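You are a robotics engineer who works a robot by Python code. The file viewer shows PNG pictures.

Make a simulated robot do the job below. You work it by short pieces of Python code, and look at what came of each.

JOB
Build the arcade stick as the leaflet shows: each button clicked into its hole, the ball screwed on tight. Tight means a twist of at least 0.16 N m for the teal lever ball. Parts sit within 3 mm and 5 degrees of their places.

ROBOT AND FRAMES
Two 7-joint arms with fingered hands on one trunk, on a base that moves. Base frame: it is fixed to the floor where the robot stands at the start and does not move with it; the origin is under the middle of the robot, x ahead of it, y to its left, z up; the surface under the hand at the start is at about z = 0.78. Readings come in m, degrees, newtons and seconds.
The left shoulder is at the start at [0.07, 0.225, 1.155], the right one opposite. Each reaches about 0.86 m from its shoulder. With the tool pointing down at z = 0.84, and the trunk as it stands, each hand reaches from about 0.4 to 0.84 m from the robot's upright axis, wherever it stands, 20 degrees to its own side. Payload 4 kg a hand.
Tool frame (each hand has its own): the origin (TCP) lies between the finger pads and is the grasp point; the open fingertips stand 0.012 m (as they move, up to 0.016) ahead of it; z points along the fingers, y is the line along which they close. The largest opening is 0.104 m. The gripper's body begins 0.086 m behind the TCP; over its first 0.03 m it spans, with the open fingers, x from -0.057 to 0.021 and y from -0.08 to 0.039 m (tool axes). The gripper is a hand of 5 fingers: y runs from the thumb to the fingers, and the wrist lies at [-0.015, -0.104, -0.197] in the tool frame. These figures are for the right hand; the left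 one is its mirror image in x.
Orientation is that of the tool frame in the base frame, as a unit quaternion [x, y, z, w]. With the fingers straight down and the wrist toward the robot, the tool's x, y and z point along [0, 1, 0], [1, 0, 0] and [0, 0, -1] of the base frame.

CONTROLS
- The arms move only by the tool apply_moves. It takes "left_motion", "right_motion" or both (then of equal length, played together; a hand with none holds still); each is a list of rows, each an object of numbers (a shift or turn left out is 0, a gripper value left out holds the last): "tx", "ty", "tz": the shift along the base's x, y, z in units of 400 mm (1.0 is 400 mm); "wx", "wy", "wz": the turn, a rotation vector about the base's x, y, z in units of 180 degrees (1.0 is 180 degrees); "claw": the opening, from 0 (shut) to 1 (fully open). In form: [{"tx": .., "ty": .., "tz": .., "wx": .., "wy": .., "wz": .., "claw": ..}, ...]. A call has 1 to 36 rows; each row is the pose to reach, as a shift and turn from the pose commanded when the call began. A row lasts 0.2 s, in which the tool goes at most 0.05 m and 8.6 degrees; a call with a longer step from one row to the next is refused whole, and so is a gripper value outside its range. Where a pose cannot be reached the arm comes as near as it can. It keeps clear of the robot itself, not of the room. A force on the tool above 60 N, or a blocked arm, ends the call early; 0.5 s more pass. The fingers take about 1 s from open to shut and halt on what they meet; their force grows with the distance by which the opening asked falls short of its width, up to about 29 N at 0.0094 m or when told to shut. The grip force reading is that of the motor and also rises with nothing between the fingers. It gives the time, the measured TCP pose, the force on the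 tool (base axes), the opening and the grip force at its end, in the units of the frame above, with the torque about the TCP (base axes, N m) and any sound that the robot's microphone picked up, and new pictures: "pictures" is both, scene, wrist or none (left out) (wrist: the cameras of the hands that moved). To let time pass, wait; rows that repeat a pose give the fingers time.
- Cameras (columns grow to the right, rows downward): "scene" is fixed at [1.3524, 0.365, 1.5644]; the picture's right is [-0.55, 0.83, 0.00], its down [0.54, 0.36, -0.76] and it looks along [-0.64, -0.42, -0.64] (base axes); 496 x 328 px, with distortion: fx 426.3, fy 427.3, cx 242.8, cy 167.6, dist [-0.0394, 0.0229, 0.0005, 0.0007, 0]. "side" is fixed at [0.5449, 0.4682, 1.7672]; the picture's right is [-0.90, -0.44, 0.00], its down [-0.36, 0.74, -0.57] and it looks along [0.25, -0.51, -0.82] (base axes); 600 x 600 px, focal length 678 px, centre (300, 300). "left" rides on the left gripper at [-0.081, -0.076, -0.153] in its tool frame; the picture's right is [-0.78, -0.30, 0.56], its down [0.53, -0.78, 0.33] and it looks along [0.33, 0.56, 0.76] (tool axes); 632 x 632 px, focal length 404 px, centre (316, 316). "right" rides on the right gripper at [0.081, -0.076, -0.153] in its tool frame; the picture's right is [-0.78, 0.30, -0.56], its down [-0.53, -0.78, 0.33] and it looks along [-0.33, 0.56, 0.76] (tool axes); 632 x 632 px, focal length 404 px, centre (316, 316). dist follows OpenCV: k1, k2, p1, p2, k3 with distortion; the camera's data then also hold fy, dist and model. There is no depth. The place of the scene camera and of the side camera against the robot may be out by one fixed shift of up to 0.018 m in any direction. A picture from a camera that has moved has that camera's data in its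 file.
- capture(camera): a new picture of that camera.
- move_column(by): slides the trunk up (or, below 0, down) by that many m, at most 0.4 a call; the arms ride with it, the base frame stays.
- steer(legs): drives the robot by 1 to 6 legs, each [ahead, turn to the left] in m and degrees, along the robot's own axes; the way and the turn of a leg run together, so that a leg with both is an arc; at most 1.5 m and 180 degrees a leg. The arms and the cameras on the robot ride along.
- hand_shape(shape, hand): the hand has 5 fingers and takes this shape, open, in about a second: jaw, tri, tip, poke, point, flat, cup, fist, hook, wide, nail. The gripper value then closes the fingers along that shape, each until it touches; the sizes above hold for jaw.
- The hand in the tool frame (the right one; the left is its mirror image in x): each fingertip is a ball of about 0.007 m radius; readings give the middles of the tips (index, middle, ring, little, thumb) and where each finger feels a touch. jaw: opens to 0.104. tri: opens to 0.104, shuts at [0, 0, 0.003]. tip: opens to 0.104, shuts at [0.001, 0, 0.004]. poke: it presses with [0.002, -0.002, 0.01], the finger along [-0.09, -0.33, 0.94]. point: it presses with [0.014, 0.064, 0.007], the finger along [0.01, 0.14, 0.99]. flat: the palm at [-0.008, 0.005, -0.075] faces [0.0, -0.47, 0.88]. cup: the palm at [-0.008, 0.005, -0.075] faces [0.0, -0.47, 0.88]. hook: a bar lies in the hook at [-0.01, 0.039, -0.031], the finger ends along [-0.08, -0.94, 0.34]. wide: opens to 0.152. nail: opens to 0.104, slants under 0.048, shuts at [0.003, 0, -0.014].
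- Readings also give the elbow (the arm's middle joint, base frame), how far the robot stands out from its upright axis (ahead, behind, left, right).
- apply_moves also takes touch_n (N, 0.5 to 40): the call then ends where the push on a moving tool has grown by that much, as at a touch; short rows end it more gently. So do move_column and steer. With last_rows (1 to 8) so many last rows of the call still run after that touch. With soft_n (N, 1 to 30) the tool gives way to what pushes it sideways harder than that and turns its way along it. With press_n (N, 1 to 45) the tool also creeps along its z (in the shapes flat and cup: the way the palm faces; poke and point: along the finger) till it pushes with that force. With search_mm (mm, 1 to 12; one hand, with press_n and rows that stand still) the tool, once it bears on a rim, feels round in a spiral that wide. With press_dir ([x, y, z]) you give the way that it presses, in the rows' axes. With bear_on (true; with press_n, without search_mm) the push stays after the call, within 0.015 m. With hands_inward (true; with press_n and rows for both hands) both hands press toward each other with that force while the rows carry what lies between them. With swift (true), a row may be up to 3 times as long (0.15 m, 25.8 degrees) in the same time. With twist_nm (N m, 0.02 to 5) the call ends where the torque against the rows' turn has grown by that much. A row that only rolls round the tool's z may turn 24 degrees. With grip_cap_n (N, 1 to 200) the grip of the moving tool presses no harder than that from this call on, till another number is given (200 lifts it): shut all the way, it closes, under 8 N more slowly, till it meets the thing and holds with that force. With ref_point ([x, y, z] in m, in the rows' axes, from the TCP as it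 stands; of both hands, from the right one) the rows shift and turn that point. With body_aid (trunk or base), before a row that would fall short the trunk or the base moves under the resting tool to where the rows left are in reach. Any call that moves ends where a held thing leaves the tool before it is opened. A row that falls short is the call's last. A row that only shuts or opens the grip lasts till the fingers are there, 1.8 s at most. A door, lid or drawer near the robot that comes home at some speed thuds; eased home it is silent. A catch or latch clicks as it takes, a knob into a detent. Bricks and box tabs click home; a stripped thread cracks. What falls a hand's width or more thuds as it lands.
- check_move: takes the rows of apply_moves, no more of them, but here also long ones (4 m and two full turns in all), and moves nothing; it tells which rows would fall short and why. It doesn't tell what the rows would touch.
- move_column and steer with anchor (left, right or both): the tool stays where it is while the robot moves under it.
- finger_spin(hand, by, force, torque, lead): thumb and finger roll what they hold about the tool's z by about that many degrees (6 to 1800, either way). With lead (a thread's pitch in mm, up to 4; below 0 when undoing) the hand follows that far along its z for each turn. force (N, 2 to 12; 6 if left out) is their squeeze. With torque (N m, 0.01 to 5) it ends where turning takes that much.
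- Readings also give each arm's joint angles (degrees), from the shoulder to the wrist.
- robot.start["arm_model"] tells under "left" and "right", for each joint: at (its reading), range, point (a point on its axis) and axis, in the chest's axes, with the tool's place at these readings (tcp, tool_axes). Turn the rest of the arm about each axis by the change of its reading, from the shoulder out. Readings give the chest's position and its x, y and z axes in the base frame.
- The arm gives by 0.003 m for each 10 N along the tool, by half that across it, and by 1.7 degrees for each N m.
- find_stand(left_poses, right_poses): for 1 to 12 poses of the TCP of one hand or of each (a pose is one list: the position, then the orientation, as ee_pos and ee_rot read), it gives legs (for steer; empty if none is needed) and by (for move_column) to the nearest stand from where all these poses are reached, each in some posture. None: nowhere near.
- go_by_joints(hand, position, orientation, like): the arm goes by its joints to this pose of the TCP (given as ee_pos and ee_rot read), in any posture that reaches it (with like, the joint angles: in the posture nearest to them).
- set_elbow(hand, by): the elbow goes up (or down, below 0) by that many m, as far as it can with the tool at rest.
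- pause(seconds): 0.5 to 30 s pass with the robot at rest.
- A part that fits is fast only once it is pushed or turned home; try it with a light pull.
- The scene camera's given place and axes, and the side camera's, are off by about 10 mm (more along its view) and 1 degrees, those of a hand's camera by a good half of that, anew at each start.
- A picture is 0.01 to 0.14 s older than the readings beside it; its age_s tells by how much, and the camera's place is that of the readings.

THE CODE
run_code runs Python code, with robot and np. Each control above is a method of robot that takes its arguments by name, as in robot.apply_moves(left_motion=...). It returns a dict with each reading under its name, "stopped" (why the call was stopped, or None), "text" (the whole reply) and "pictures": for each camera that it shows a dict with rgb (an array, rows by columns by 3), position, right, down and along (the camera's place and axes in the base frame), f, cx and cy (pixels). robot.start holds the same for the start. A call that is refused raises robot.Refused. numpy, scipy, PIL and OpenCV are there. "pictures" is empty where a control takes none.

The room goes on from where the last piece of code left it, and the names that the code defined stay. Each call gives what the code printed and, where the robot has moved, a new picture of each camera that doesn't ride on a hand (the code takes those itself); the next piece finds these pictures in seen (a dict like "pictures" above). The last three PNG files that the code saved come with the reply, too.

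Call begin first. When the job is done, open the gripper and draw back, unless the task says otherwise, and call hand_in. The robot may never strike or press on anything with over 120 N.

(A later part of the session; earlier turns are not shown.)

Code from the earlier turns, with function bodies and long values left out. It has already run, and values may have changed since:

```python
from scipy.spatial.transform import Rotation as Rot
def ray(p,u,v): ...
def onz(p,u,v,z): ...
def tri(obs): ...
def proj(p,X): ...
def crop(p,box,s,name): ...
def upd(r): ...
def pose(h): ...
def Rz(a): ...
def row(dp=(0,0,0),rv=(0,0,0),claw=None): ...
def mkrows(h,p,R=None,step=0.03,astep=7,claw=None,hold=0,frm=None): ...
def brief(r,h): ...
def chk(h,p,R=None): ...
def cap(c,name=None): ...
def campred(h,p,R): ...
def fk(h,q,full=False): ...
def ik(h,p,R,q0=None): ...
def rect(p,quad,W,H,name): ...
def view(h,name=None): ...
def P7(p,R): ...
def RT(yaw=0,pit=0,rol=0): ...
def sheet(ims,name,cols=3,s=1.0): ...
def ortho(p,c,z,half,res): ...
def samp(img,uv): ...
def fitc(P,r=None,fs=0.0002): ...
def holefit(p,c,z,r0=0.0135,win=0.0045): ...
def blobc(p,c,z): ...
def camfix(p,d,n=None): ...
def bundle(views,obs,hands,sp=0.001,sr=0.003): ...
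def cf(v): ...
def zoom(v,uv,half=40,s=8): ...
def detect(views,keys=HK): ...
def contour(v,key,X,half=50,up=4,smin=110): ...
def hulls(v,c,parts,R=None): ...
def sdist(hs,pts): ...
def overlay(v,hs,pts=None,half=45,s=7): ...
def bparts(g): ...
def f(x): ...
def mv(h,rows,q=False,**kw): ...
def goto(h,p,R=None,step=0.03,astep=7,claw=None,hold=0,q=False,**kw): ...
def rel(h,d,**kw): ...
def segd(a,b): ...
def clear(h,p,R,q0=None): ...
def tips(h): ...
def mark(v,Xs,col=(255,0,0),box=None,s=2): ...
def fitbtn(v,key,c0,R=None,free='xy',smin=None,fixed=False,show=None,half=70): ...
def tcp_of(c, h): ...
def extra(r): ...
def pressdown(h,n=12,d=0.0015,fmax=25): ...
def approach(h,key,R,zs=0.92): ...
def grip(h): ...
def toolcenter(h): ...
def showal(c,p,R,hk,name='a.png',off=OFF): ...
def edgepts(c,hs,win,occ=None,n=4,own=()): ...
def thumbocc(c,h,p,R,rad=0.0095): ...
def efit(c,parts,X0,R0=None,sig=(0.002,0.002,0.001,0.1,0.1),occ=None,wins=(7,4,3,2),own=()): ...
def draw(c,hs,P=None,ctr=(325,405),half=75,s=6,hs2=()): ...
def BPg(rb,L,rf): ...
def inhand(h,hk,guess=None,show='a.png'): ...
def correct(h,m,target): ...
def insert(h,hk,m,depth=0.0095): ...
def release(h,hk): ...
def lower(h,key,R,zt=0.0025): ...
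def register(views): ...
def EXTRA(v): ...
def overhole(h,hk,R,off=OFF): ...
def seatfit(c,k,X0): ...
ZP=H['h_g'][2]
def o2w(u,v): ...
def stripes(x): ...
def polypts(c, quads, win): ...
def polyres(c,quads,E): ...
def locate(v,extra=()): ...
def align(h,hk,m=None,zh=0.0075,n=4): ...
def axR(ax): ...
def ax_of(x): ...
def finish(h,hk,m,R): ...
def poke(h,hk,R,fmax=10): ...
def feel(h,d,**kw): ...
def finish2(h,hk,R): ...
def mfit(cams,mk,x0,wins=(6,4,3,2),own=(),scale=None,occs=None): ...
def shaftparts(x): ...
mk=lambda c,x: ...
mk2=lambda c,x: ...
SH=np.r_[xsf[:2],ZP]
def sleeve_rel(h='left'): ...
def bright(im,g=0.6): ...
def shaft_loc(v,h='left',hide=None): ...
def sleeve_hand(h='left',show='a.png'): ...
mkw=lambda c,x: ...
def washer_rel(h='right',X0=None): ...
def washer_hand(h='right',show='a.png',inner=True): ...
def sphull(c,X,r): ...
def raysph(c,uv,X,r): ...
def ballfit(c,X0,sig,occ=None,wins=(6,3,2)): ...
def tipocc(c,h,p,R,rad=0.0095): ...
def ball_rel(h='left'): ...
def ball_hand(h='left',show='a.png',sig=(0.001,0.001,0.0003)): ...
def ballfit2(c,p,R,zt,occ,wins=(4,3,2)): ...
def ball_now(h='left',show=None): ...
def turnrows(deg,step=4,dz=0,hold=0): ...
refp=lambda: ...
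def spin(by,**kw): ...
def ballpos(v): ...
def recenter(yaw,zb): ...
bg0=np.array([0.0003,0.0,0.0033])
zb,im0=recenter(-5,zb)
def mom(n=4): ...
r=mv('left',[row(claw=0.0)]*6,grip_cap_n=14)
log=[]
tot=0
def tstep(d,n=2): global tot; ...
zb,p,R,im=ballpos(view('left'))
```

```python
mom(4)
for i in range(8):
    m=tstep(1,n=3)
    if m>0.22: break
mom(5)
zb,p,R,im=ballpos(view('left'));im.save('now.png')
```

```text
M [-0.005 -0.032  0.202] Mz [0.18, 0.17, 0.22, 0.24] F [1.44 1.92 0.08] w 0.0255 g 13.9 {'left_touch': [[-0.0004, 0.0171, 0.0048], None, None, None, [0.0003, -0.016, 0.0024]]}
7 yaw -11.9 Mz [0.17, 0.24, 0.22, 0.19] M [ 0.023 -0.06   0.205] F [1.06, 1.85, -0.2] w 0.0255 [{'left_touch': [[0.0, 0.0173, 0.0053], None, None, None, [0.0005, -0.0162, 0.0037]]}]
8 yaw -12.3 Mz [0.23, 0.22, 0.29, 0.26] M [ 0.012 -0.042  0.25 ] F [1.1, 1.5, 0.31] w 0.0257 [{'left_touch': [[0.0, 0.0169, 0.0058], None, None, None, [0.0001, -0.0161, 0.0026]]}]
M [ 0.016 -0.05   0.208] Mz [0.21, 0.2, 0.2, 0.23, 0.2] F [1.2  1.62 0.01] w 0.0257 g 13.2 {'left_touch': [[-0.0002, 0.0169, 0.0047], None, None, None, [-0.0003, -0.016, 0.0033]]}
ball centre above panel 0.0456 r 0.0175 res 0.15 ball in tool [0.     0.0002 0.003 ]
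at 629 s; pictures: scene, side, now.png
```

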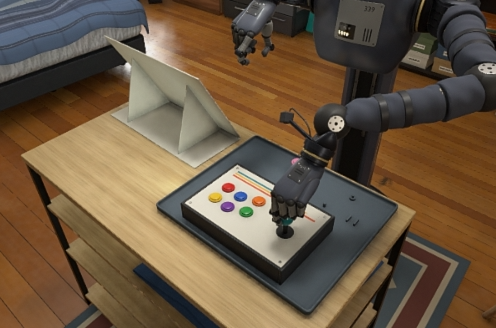

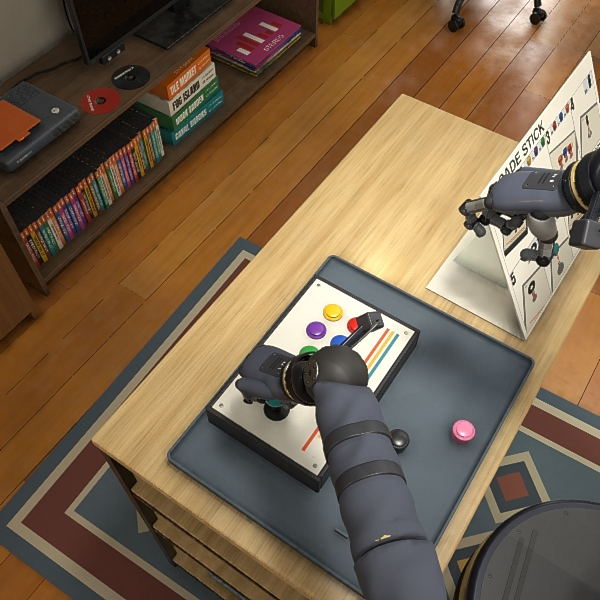

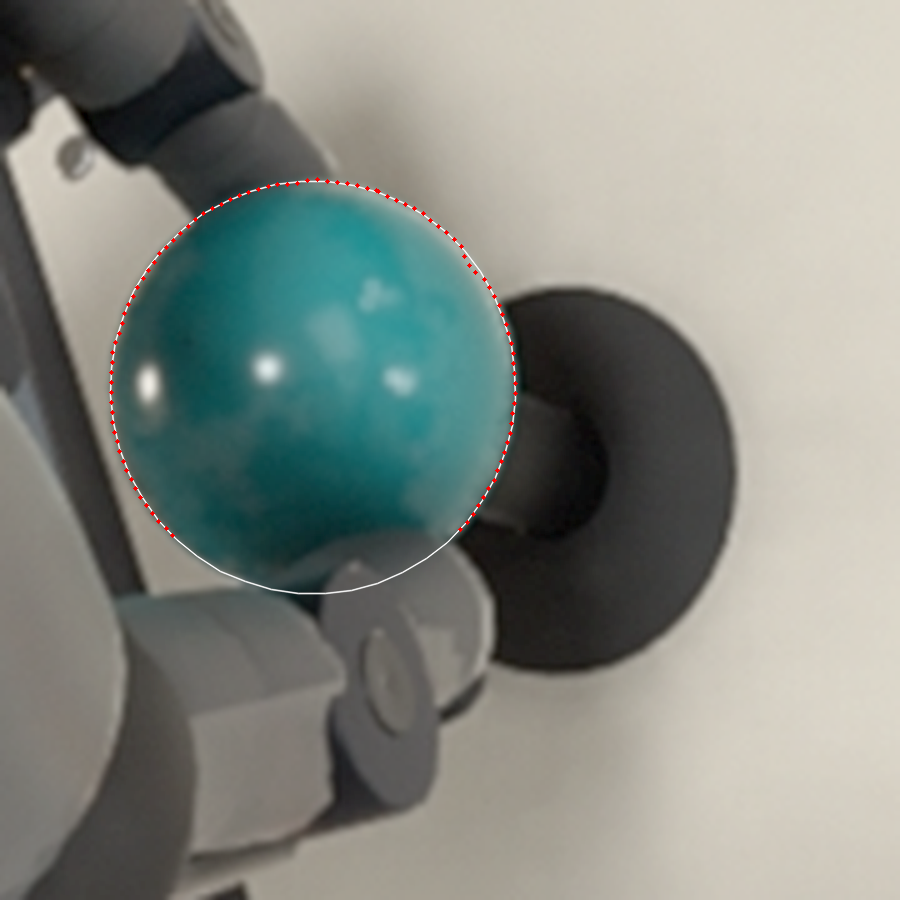

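```python
M=mom(10)
if M[2]<0.215:
    tstep(1,n=3); M=mom(8)
r=mv('left',[row(claw=0.33),row(claw=0.38),row(claw=0.45),row(claw=0.55),row(claw=0.6),row(claw=0.6),row(claw=0.6)])
mom(3)
zb,p,R,im=ballpos(view('left'));im.save('now.png')
```

```text
M [ 0.018 -0.069  0.2  ] Mz [0.22, 0.21, 0.25, 0.22, 0.21, 0.2, 0.18, 0.17, 0.14, 0.2] F [ 1.23  2.31 -0.04] w 0.0264 g 14.0 {'left_touch': [[-0.0009, 0.0168, 0.0049], None, None, None, [-0.0003, -0.0165, 0.0025]]}
9 yaw -13.6 Mz [0.23, 0.23, 0.19, 0.23] M [ 0.025 -0.048  0.22 ] F [1.34, 2.53, -0.13] w 0.0263 [{'left_touch': [[-0.0002, 0.0167, 0.0054], None, None, None, [-0.0006, -0.016, 0.003]]}]
M [ 0.    -0.048  0.199] Mz [0.19, 0.19, 0.21, 0.22, 0.22, 0.2, 0.18, 0.18] F [1.42 2.09 0.13] w 0.0263 g 14.1 {'left_touch': [[-0.0009, 0.0169, 0.0053], None, None, None, [-0.0006, -0.016, 0.0032]]}
left t 644.0 stop None pos [0.7638, 0.0904, 0.89] rot [0.788, 0.616, 0.003, 0.001] F [0.1, 0.7, 0.3] M [0.03, 0.01, -0.02] w 0.0614 g 0.1
    left_mean force : [0.06, 0.15, -0.18]
    right_mean force : [0.05, 0.05, 0.1]
    left joints allow a turn about the tool's z of : [80.0, -100.0]
M [-0.01  -0.007  0.017] Mz [0.04, 0.02, -0.01] F [ 0.11 -0.06 -0.07] w 0.0614 g 0.0 {}
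ball centre above panel 0.0458 r 0.0174 res 0.29 ball in tool [-0.      0.001   0.0036]
at 646 s; pictures: scene, side, now.png
```

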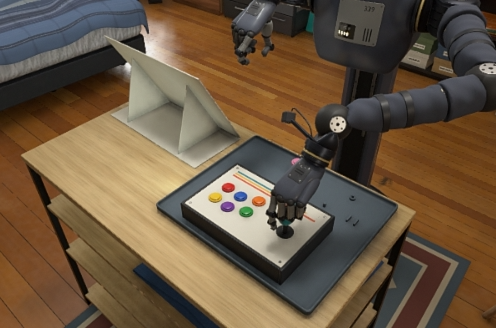

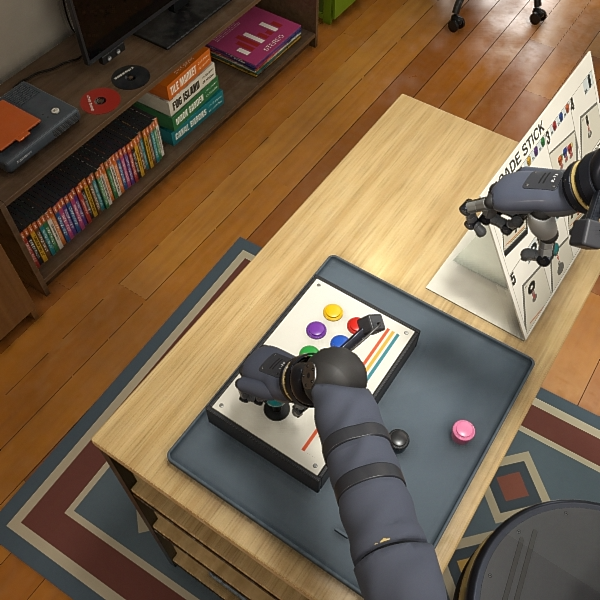

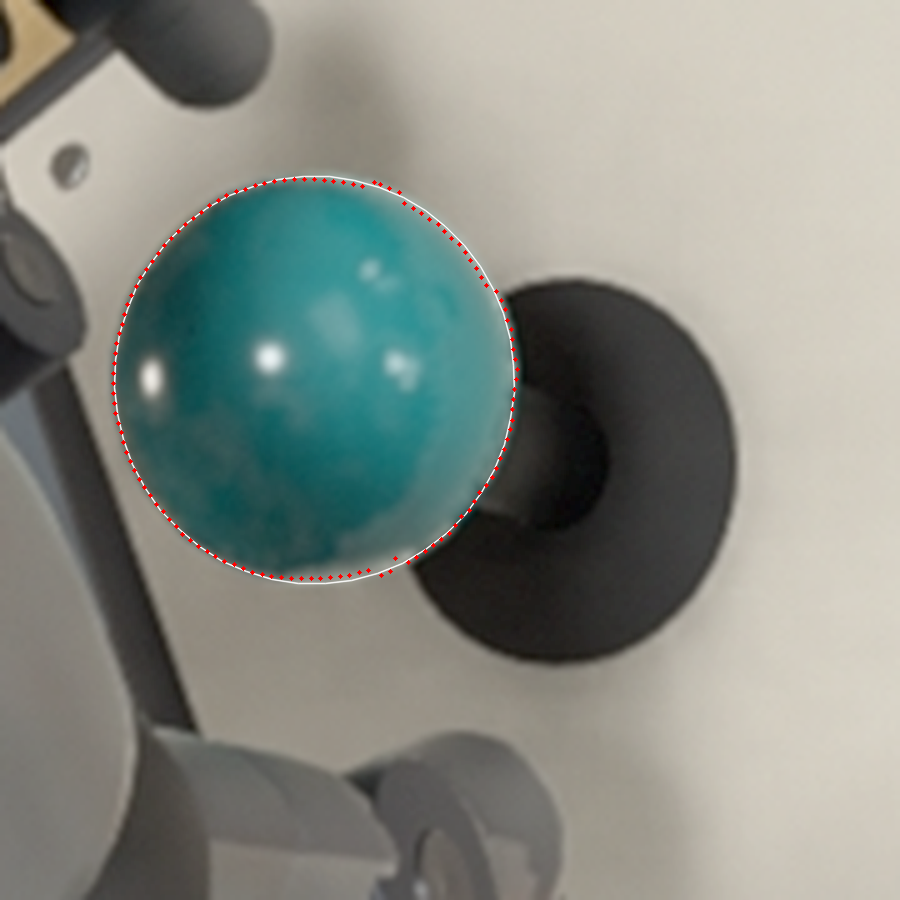

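```python
rel('left',(0,0,0.07),step=0.012,hold=2)
v=view('left')
from PIL import Image
Image.fromarray(v['rgb']).save('l.png') if isinstance(v,dict) and 'rgb' in v else print(type(v))
a=robot.start['pictures']['side']['rgb'];b=robot.capture(camera='side')['pictures']['side']['rgb']
box=(150,230,560,600)
A=Image.fromarray(a).crop(box).resize((984,888),Image.LANCZOS);B=Image.fromarray(b).crop(box).resize((984,888),Image.LANCZOS)
sheet([A,B],'cmp.png',2)
```

```text
left t 647.3 stop None pos [0.7651, 0.0908, 0.9598] rot [0.788, 0.616, 0.003, 0.001] F [-0.2, -0.5, -0.2] M [-0.01, 0.01, 0.0] w 0.0614 g 0.0
    left_mean force : [-0.34, 0.19, 0.3]
    right_mean force : [-0.22, -0.03, -0.14]
    left joints allow a turn about the tool's z of : [80.0, -100.0]
at 647 s; pictures: scene, side, l.png, cmp.png
```

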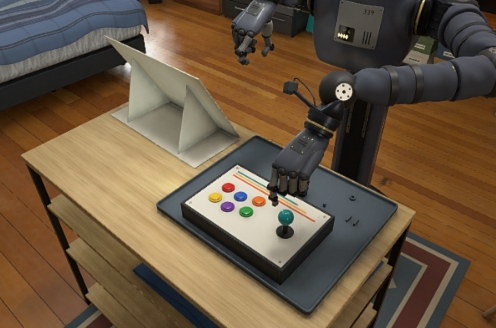

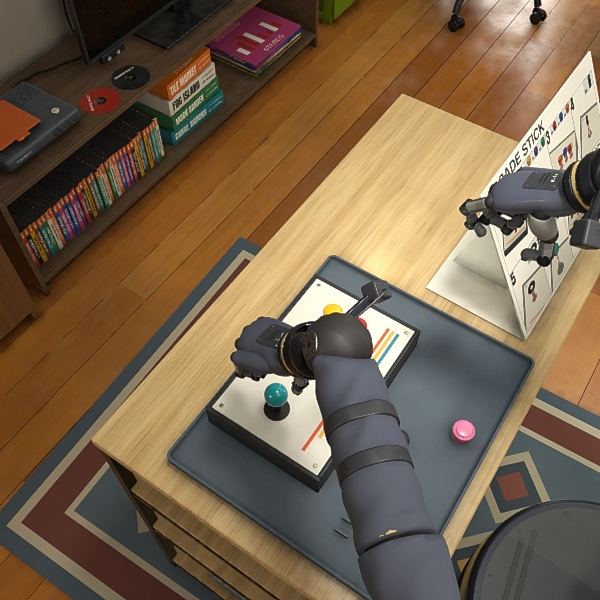

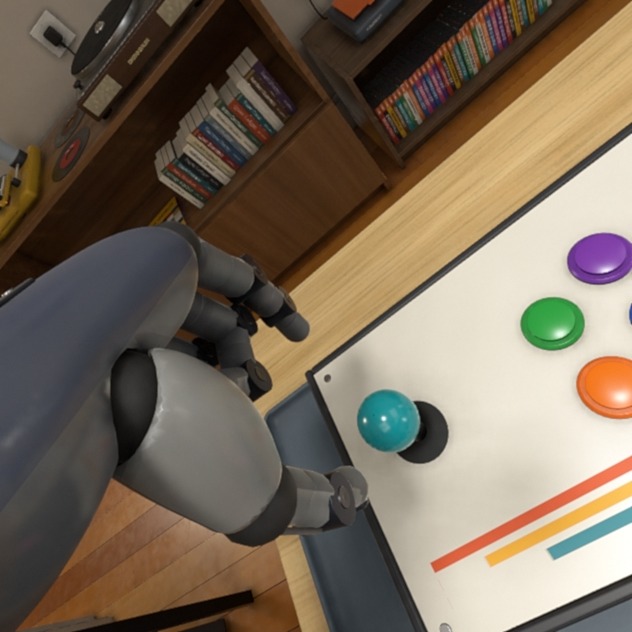

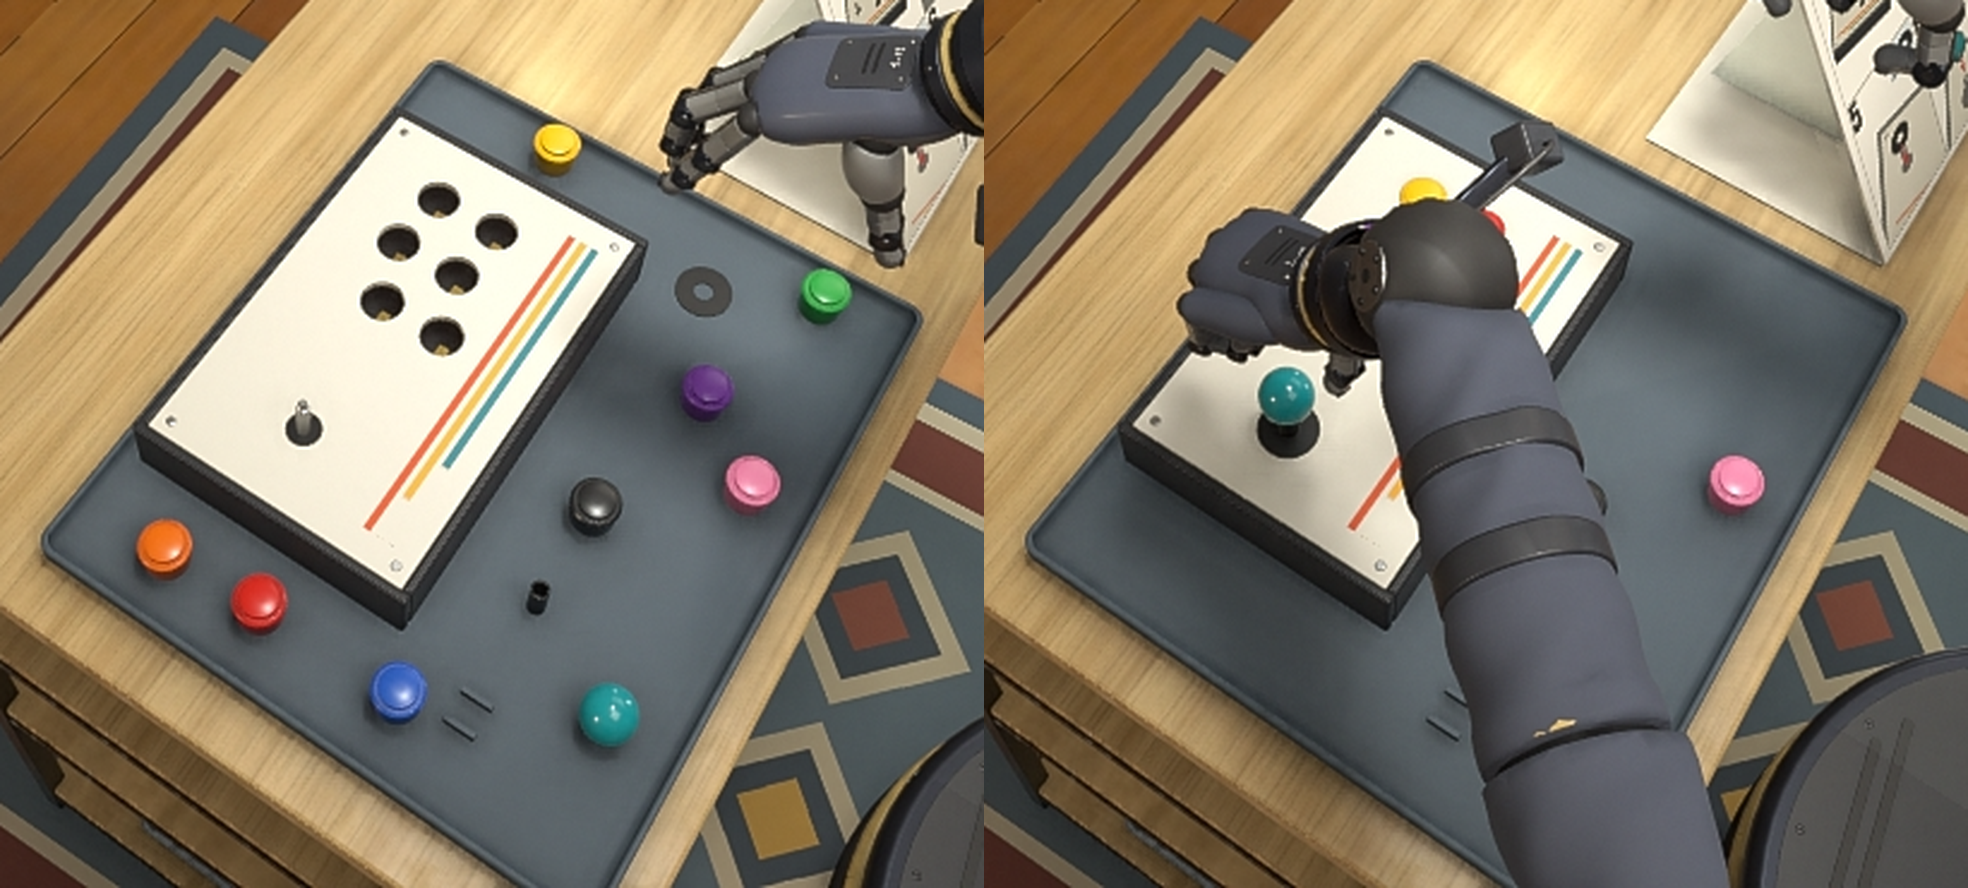

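```python
goto('left',np.r_[SH[:2],0.92],RT(-5),step=0.012,astep=4,claw=0.55,hold=1,q=True)
goto('left',np.r_[SH[:2]+[0.0002,0.0001],ZP+0.0458]-RT(-5).apply(bg0),RT(-5),step=0.006,claw=0.5,hold=2,q=True)
zb,im0=recenter(-5,ZP+0.0458)
M0=mom(8)
r=mv('left',[row(claw=0.0)]*6,grip_cap_n=12)
M1=mom(3)
zb,p,R,im=ballpos(view('left'))
sheet([im0,im],'now.png',2)
```

```text
ball centre above panel 0.0459 r 0.0174 res 0.48 ball in tool [-0.0007  0.0005  0.003 ]
ball centre above panel 0.0459 r 0.0174 res 0.5 ball in tool [0.0018 0.0004 0.0033]
ball centre above panel 0.046 r 0.0174 res 0.46 ball in tool [-0.0001 -0.0001  0.0032]
M [-0.008 -0.01  -0.001] Mz [0.02, 0.0, -0.02, -0.02, 0.04, -0.03, 0.0, 0.0] F [-0.14  0.01  0.05] w 0.051 g 0.2 {}
left t 658.6 stop None pos [0.7645, 0.0901, 0.888] rot [0.737, 0.676, -0.002, -0.002] F [0.4, 0.4, 0.0] M [0.03, -0.01, -0.04] w 0.0287 g 12.0
    left_mean force : [0.19, -0.06, -0.22]
    left_touch : [[0.0001, 0.0177, 0.0043], None, None, None, [-0.0011, -0.0174, 0.0038]]
    right_mean force : [0.09, 0.07, -0.17]
    left joints allow a turn about the tool's z of : [90.0, -90.0]
M [-0.007 -0.023 -0.023] Mz [-0.03, -0.03, -0.01] F [ 0.55 -0.16  0.25] w 0.0287 g 11.5 {'left_touch': [[0.0, 0.0172, 0.0041], None, None, None, [-0.0004, -0.0177, 0.0027]]}
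ball centre above panel 0.0456 r 0.0173 res 0.25 ball in tool [-0.0006 -0.0002  0.0023]
at 660 s; pictures: scene, side, now.png
```

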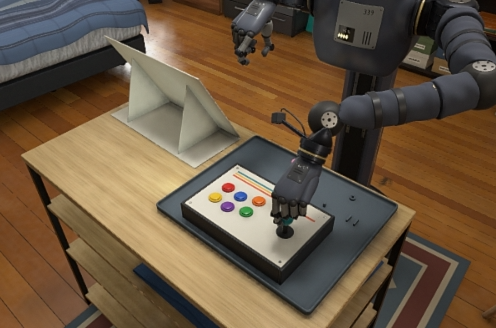

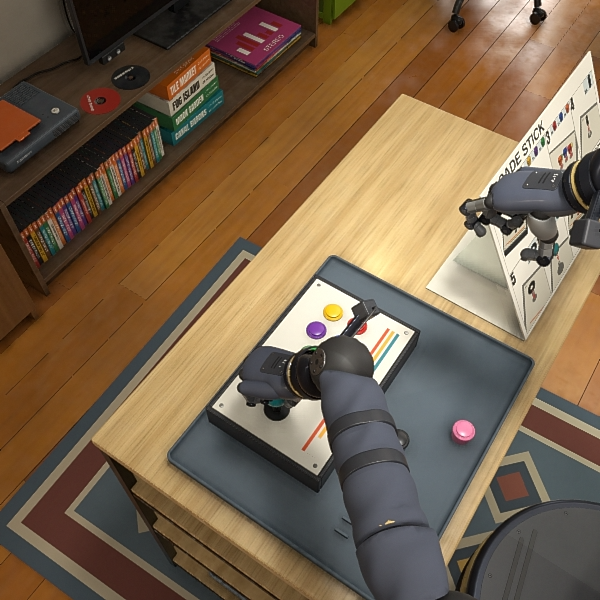

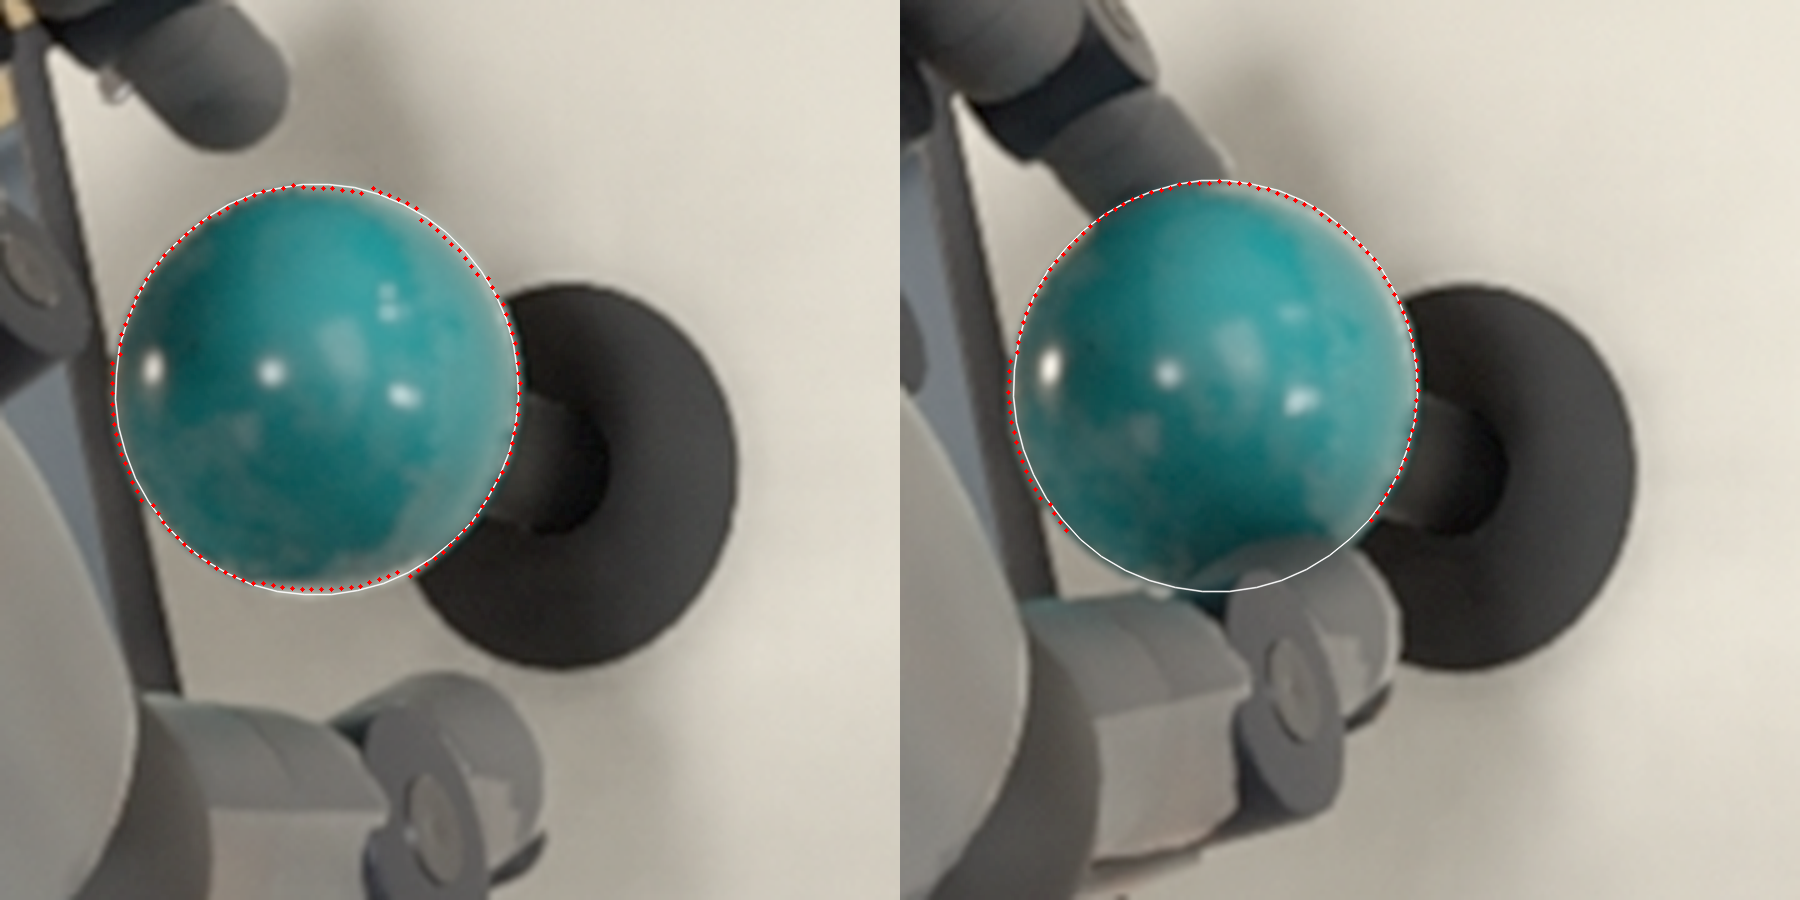

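```python
tot=0;log=[]
tstep(1,n=1)
r=mv('left',[row(claw=0.0)]*4,grip_cap_n=19)
m=mom(2)[2]
for i in range(10):
    m=tstep(1,n=3)
    if m>0.235: break
M=mom(8)
zb,p,R,im=ballpos(view('left'));im.save('now.png')
```

```text
1 yaw -6.0 Mz [0.01, 0.04] M [0.01  0.01  0.025] F [-0.17, -0.04, 0.03] w 0.0286 [{'left_touch': [[0.0, 0.0173, 0.0035], None, None, None, [-0.0005, -0.017, 0.0032]]}]
left t 662.3 stop None pos [0.7655, 0.0899, 0.8898] rot [0.744, 0.668, -0.002, -0.003] F [-0.1, -0.2, -0.1] M [-0.05, -0.04, -0.08] w 0.027 g 18.9
    left_mean force : [-0.54, 0.44, 0.25]
    left_touch : [[0.0021, 0.0171, 0.0047], None, None, None, [-0.0015, -0.0169, 0.0029]]
    right_mean force : [0.03, 0.23, -0.01]
    left joints allow a turn about the tool's z of : [90.0, -90.0]
M [-0.015  0.01  -0.055] Mz [-0.04, -0.07] F [-0.62 -0.75 -0.28] w 0.027 g 18.8 {'left_touch': [[0.0013, 0.0168, 0.0038], None, None, None, [-0.0006, -0.0167, 0.0024]]}
2 yaw -7.1 Mz [-0.08, -0.07, -0.04, -0.08] M [-0.025 -0.005 -0.068] F [0.17, -0.14, 0.37] w 0.027 [{'left_touch': [[0.0016, 0.0175, 0.0046], None, None, None, [-0.0005, -0.0175, 0.0033]]}]
3 yaw -8.0 Mz [-0.05, 0.02, 0.01, 0.01] M [-0.01  -0.005 -0.003] F [1.38, -1.92, 0.33] w 0.027 [{'left_touch': [[0.0012, 0.017, 0.004], None, None, None, [-0.001, -0.0166, 0.0034]]}]
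4 yaw -8.8 Mz [0.09, 0.08, 0.07, 0.11] M [-0.01   0.01   0.088] F [0.05, -0.87, 0.74] w 0.0269 [{'left_touch': [[0.001, 0.0176, 0.0038], None, None, None, [-0.0006, -0.0166, 0.0031]]}]
5 yaw -9.5 Mz [0.13, 0.09, 0.2, 0.16] M [ 0.01  -0.01   0.145] F [-0.06, -0.95, 0.01] w 0.0267 [{'left_touch': [[0.0004, 0.0173, 0.004], None, None, None, [-0.0013, -0.0169, 0.0038]]}]
6 yaw -10.6 Mz [0.2, 0.19, 0.22, 0.23] M [ 0.022 -0.02   0.21 ] F [-0.89, 0.26, 0.53] w 0.0267 [{'left_touch': [[-0.0005, 0.0173, 0.0038], None, None, None, [-0.0008, -0.0179, 0.0026]]}]
7 yaw -11.7 Mz [0.25, 0.23, 0.25, 0.26] M [0.005 0.005 0.248] F [-0.6, -0.03, 0.36] w 0.0266 [{'left_touch': [[0.0002, 0.0166, 0.004], None, None, None, [-0.0005, -0.0167, 0.0034]]}]
M [ 0.012 -0.001  0.259] Mz [0.26, 0.26, 0.24, 0.25, 0.24, 0.27, 0.24, 0.31] F [-0.86 -0.06  0.31] w 0.0298 g 18.5 {'left_touch': [[-0.0079, 0.0156, 0.0034], None, None, None, [0.0005, -0.0173, 0.0028]]}
ball centre above panel 0.0457 r 0.0175 res 0.03 ball in tool [-0.0009 -0.0001  0.003 ]
at 681 s; pictures: scene, side, now.png
```

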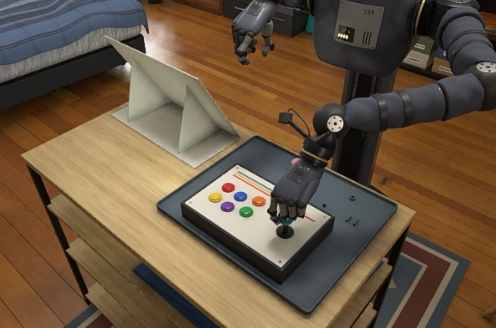

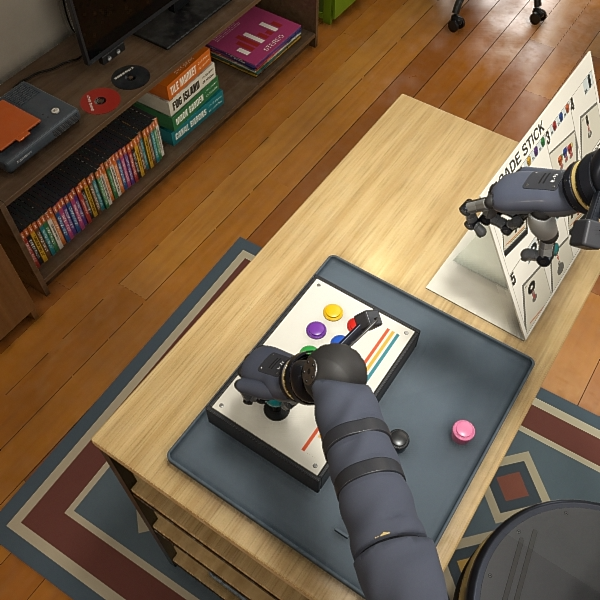

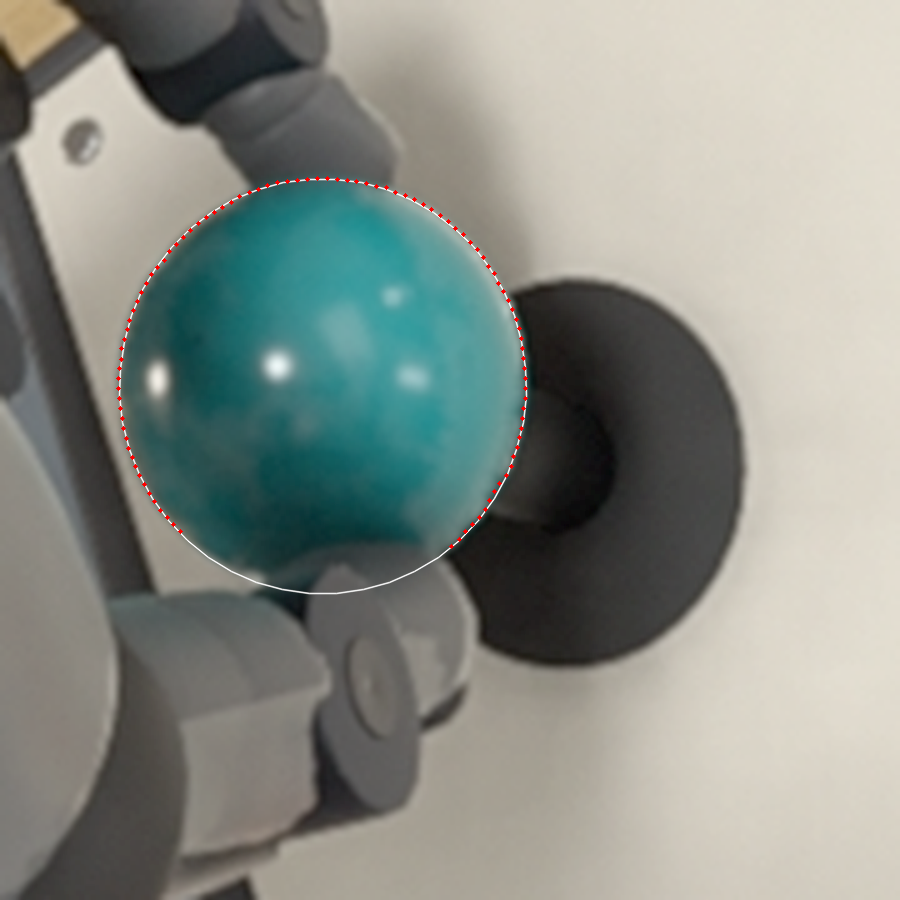

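```python
r=mv('left',[row(claw=0.36),row(claw=0.45),row(claw=0.55),row(claw=0.65),row(claw=0.65),row(claw=0.65),row(claw=0.65)])
print(r['left_fingertips'])
zb,p,R,im=ballpos(view('left'));im.save('now.png')
if r['left_width']>0.055:
    rel('left',(0,0,0.085),step=0.012,hold=2)
    view('left','l.png')
```

```text
left t 683.3 stop None pos [0.7643, 0.0906, 0.8887] rot [0.777, 0.629, -0.002, -0.003] F [0.5, -0.1, 0.7] M [0.0, 0.02, 0.01] w 0.0671 g 0.0
    left_mean force : [-0.2, -0.39, -0.07]
    right_mean force : [-0.06, -0.23, 0.18]
    left joints allow a turn about the tool's z of : [80.0, -100.0]
[[-0.0001, 0.0414, 0.0042], [0.0097, -0.0048, -0.0467], [0.025, -0.0063, -0.0554], [0.0358, -0.0076, -0.062], [0.0004, -0.0416, 0.003]]
ball centre above panel 0.0457 r 0.0173 res 0.28 ball in tool [ 0.0002 -0.0004  0.003 ]
left t 685.4 stop None pos [0.7651, 0.0901, 0.9751] rot [0.777, 0.629, -0.002, -0.003] F [0.6, -0.5, -0.2] M [0.01, 0.02, 0.04] w 0.0671 g 0.0
    left_mean force : [0.29, 0.03, 0.04]
    right_mean force : [-0.34, -0.01, 0.19]
    left joints allow a turn about the tool's z of : [80.0, -100.0]
at 685 s; pictures: scene, side, now.png, l.png
```

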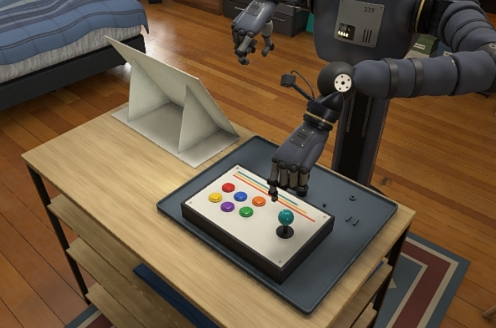

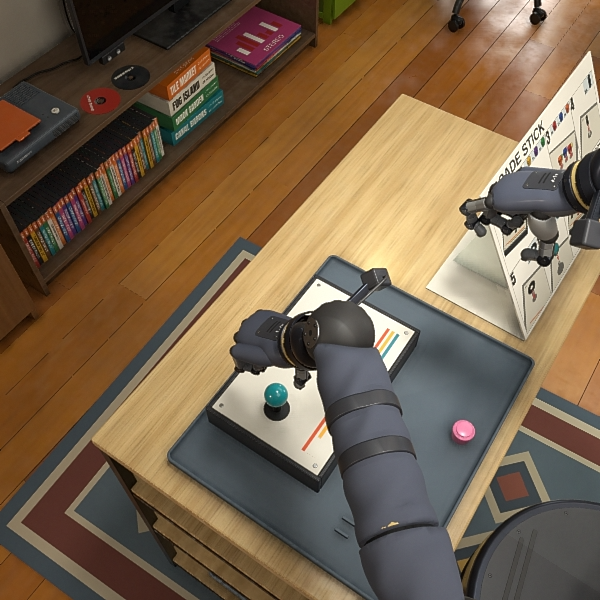

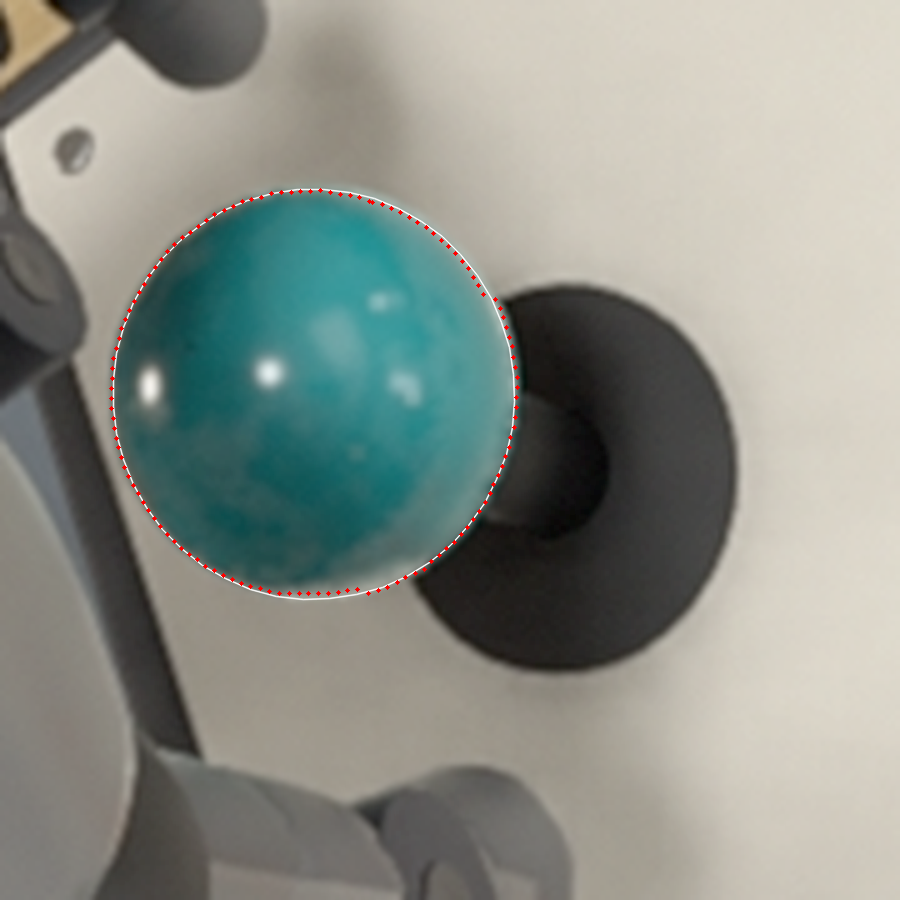

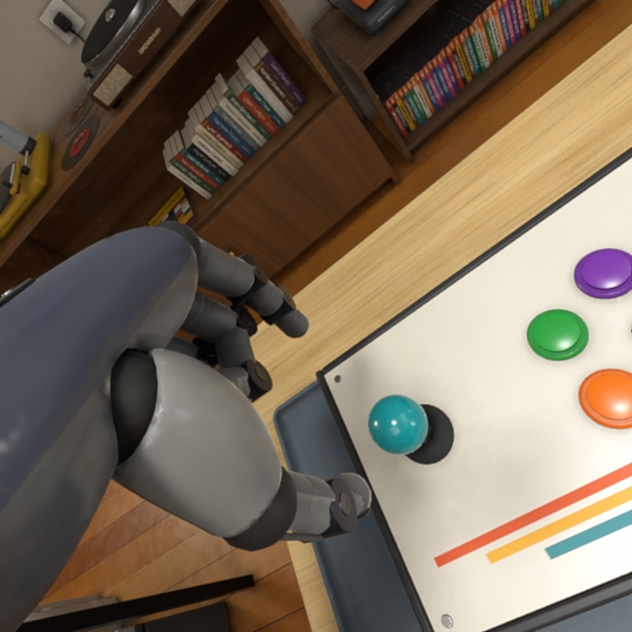

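```python
goto('left',(0.62,0.12,0.975),RT(-25),step=0.025,astep=5,claw=0.8,hold=2)
v=view('left','l.png')
goto('left',(0.56,0.30,1.06),RT(0),step=0.03,astep=5,claw=1.0,hold=2)
mv('right',[row(claw=1.0)]*4)
b=cap('side')['rgb'];a=robot.start['pictures']['side']['rgb']
box=(150,200,600,600)
A=Image.fromarray(a).crop(box).resize((990,880),Image.LANCZOS);B=Image.fromarray(b).crop(box).resize((990,880),Image.LANCZOS)
sheet([A,B],'cmp.png',2)
s=cap('scene')['rgb'];Image.fromarray(s).crop((160,130,400,310)).resize((1200,900),Image.LANCZOS).save('sc.png')
```

```text
left t 687.3 stop None pos [0.6196, 0.1192, 0.9735] rot [0.843, 0.538, 0.002, 0.002] F [-0.6, -0.6, 0.3] M [-0.01, 0.02, 0.02] w 0.0828 g 0.2
    left_mean force : [-0.44, -0.16, 0.14]
    right_mean force : [-0.23, -0.06, 0.12]
    left joints allow a turn about the tool's z of : [200.0, -160.0]
left t 689.3 stop None pos [0.5615, 0.2991, 1.0607] rot [0.708, 0.706, 0.001, 0.001] F [0.0, 0.0, 0.6] M [0.01, -0.01, 0.0] w 0.1041 g 0.0
    left_mean force : [-0.29, 0.42, 0.0]
    right_mean force : [0.17, 0.07, 0.1]
    left joints allow a turn about the tool's z of : [210.0, -140.0]
right t 691.6 stop None pos [0.5497, -0.1211, 1.0998] rot [0.766, 0.642, -0.002, -0.001] F [0.2, 0.2, 0.0] M [-0.02, -0.03, -0.01] w 0.1039 g 0.1
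    left_mean force : [-0.01, 0.02, 0.05]
    right_mean force : [0.12, -0.11, -0.06]
    right joints allow a turn about the tool's z of : [300.0, -60.0]
at 692 s; pictures: scene, side, l.png, cmp.png, sc.png
```

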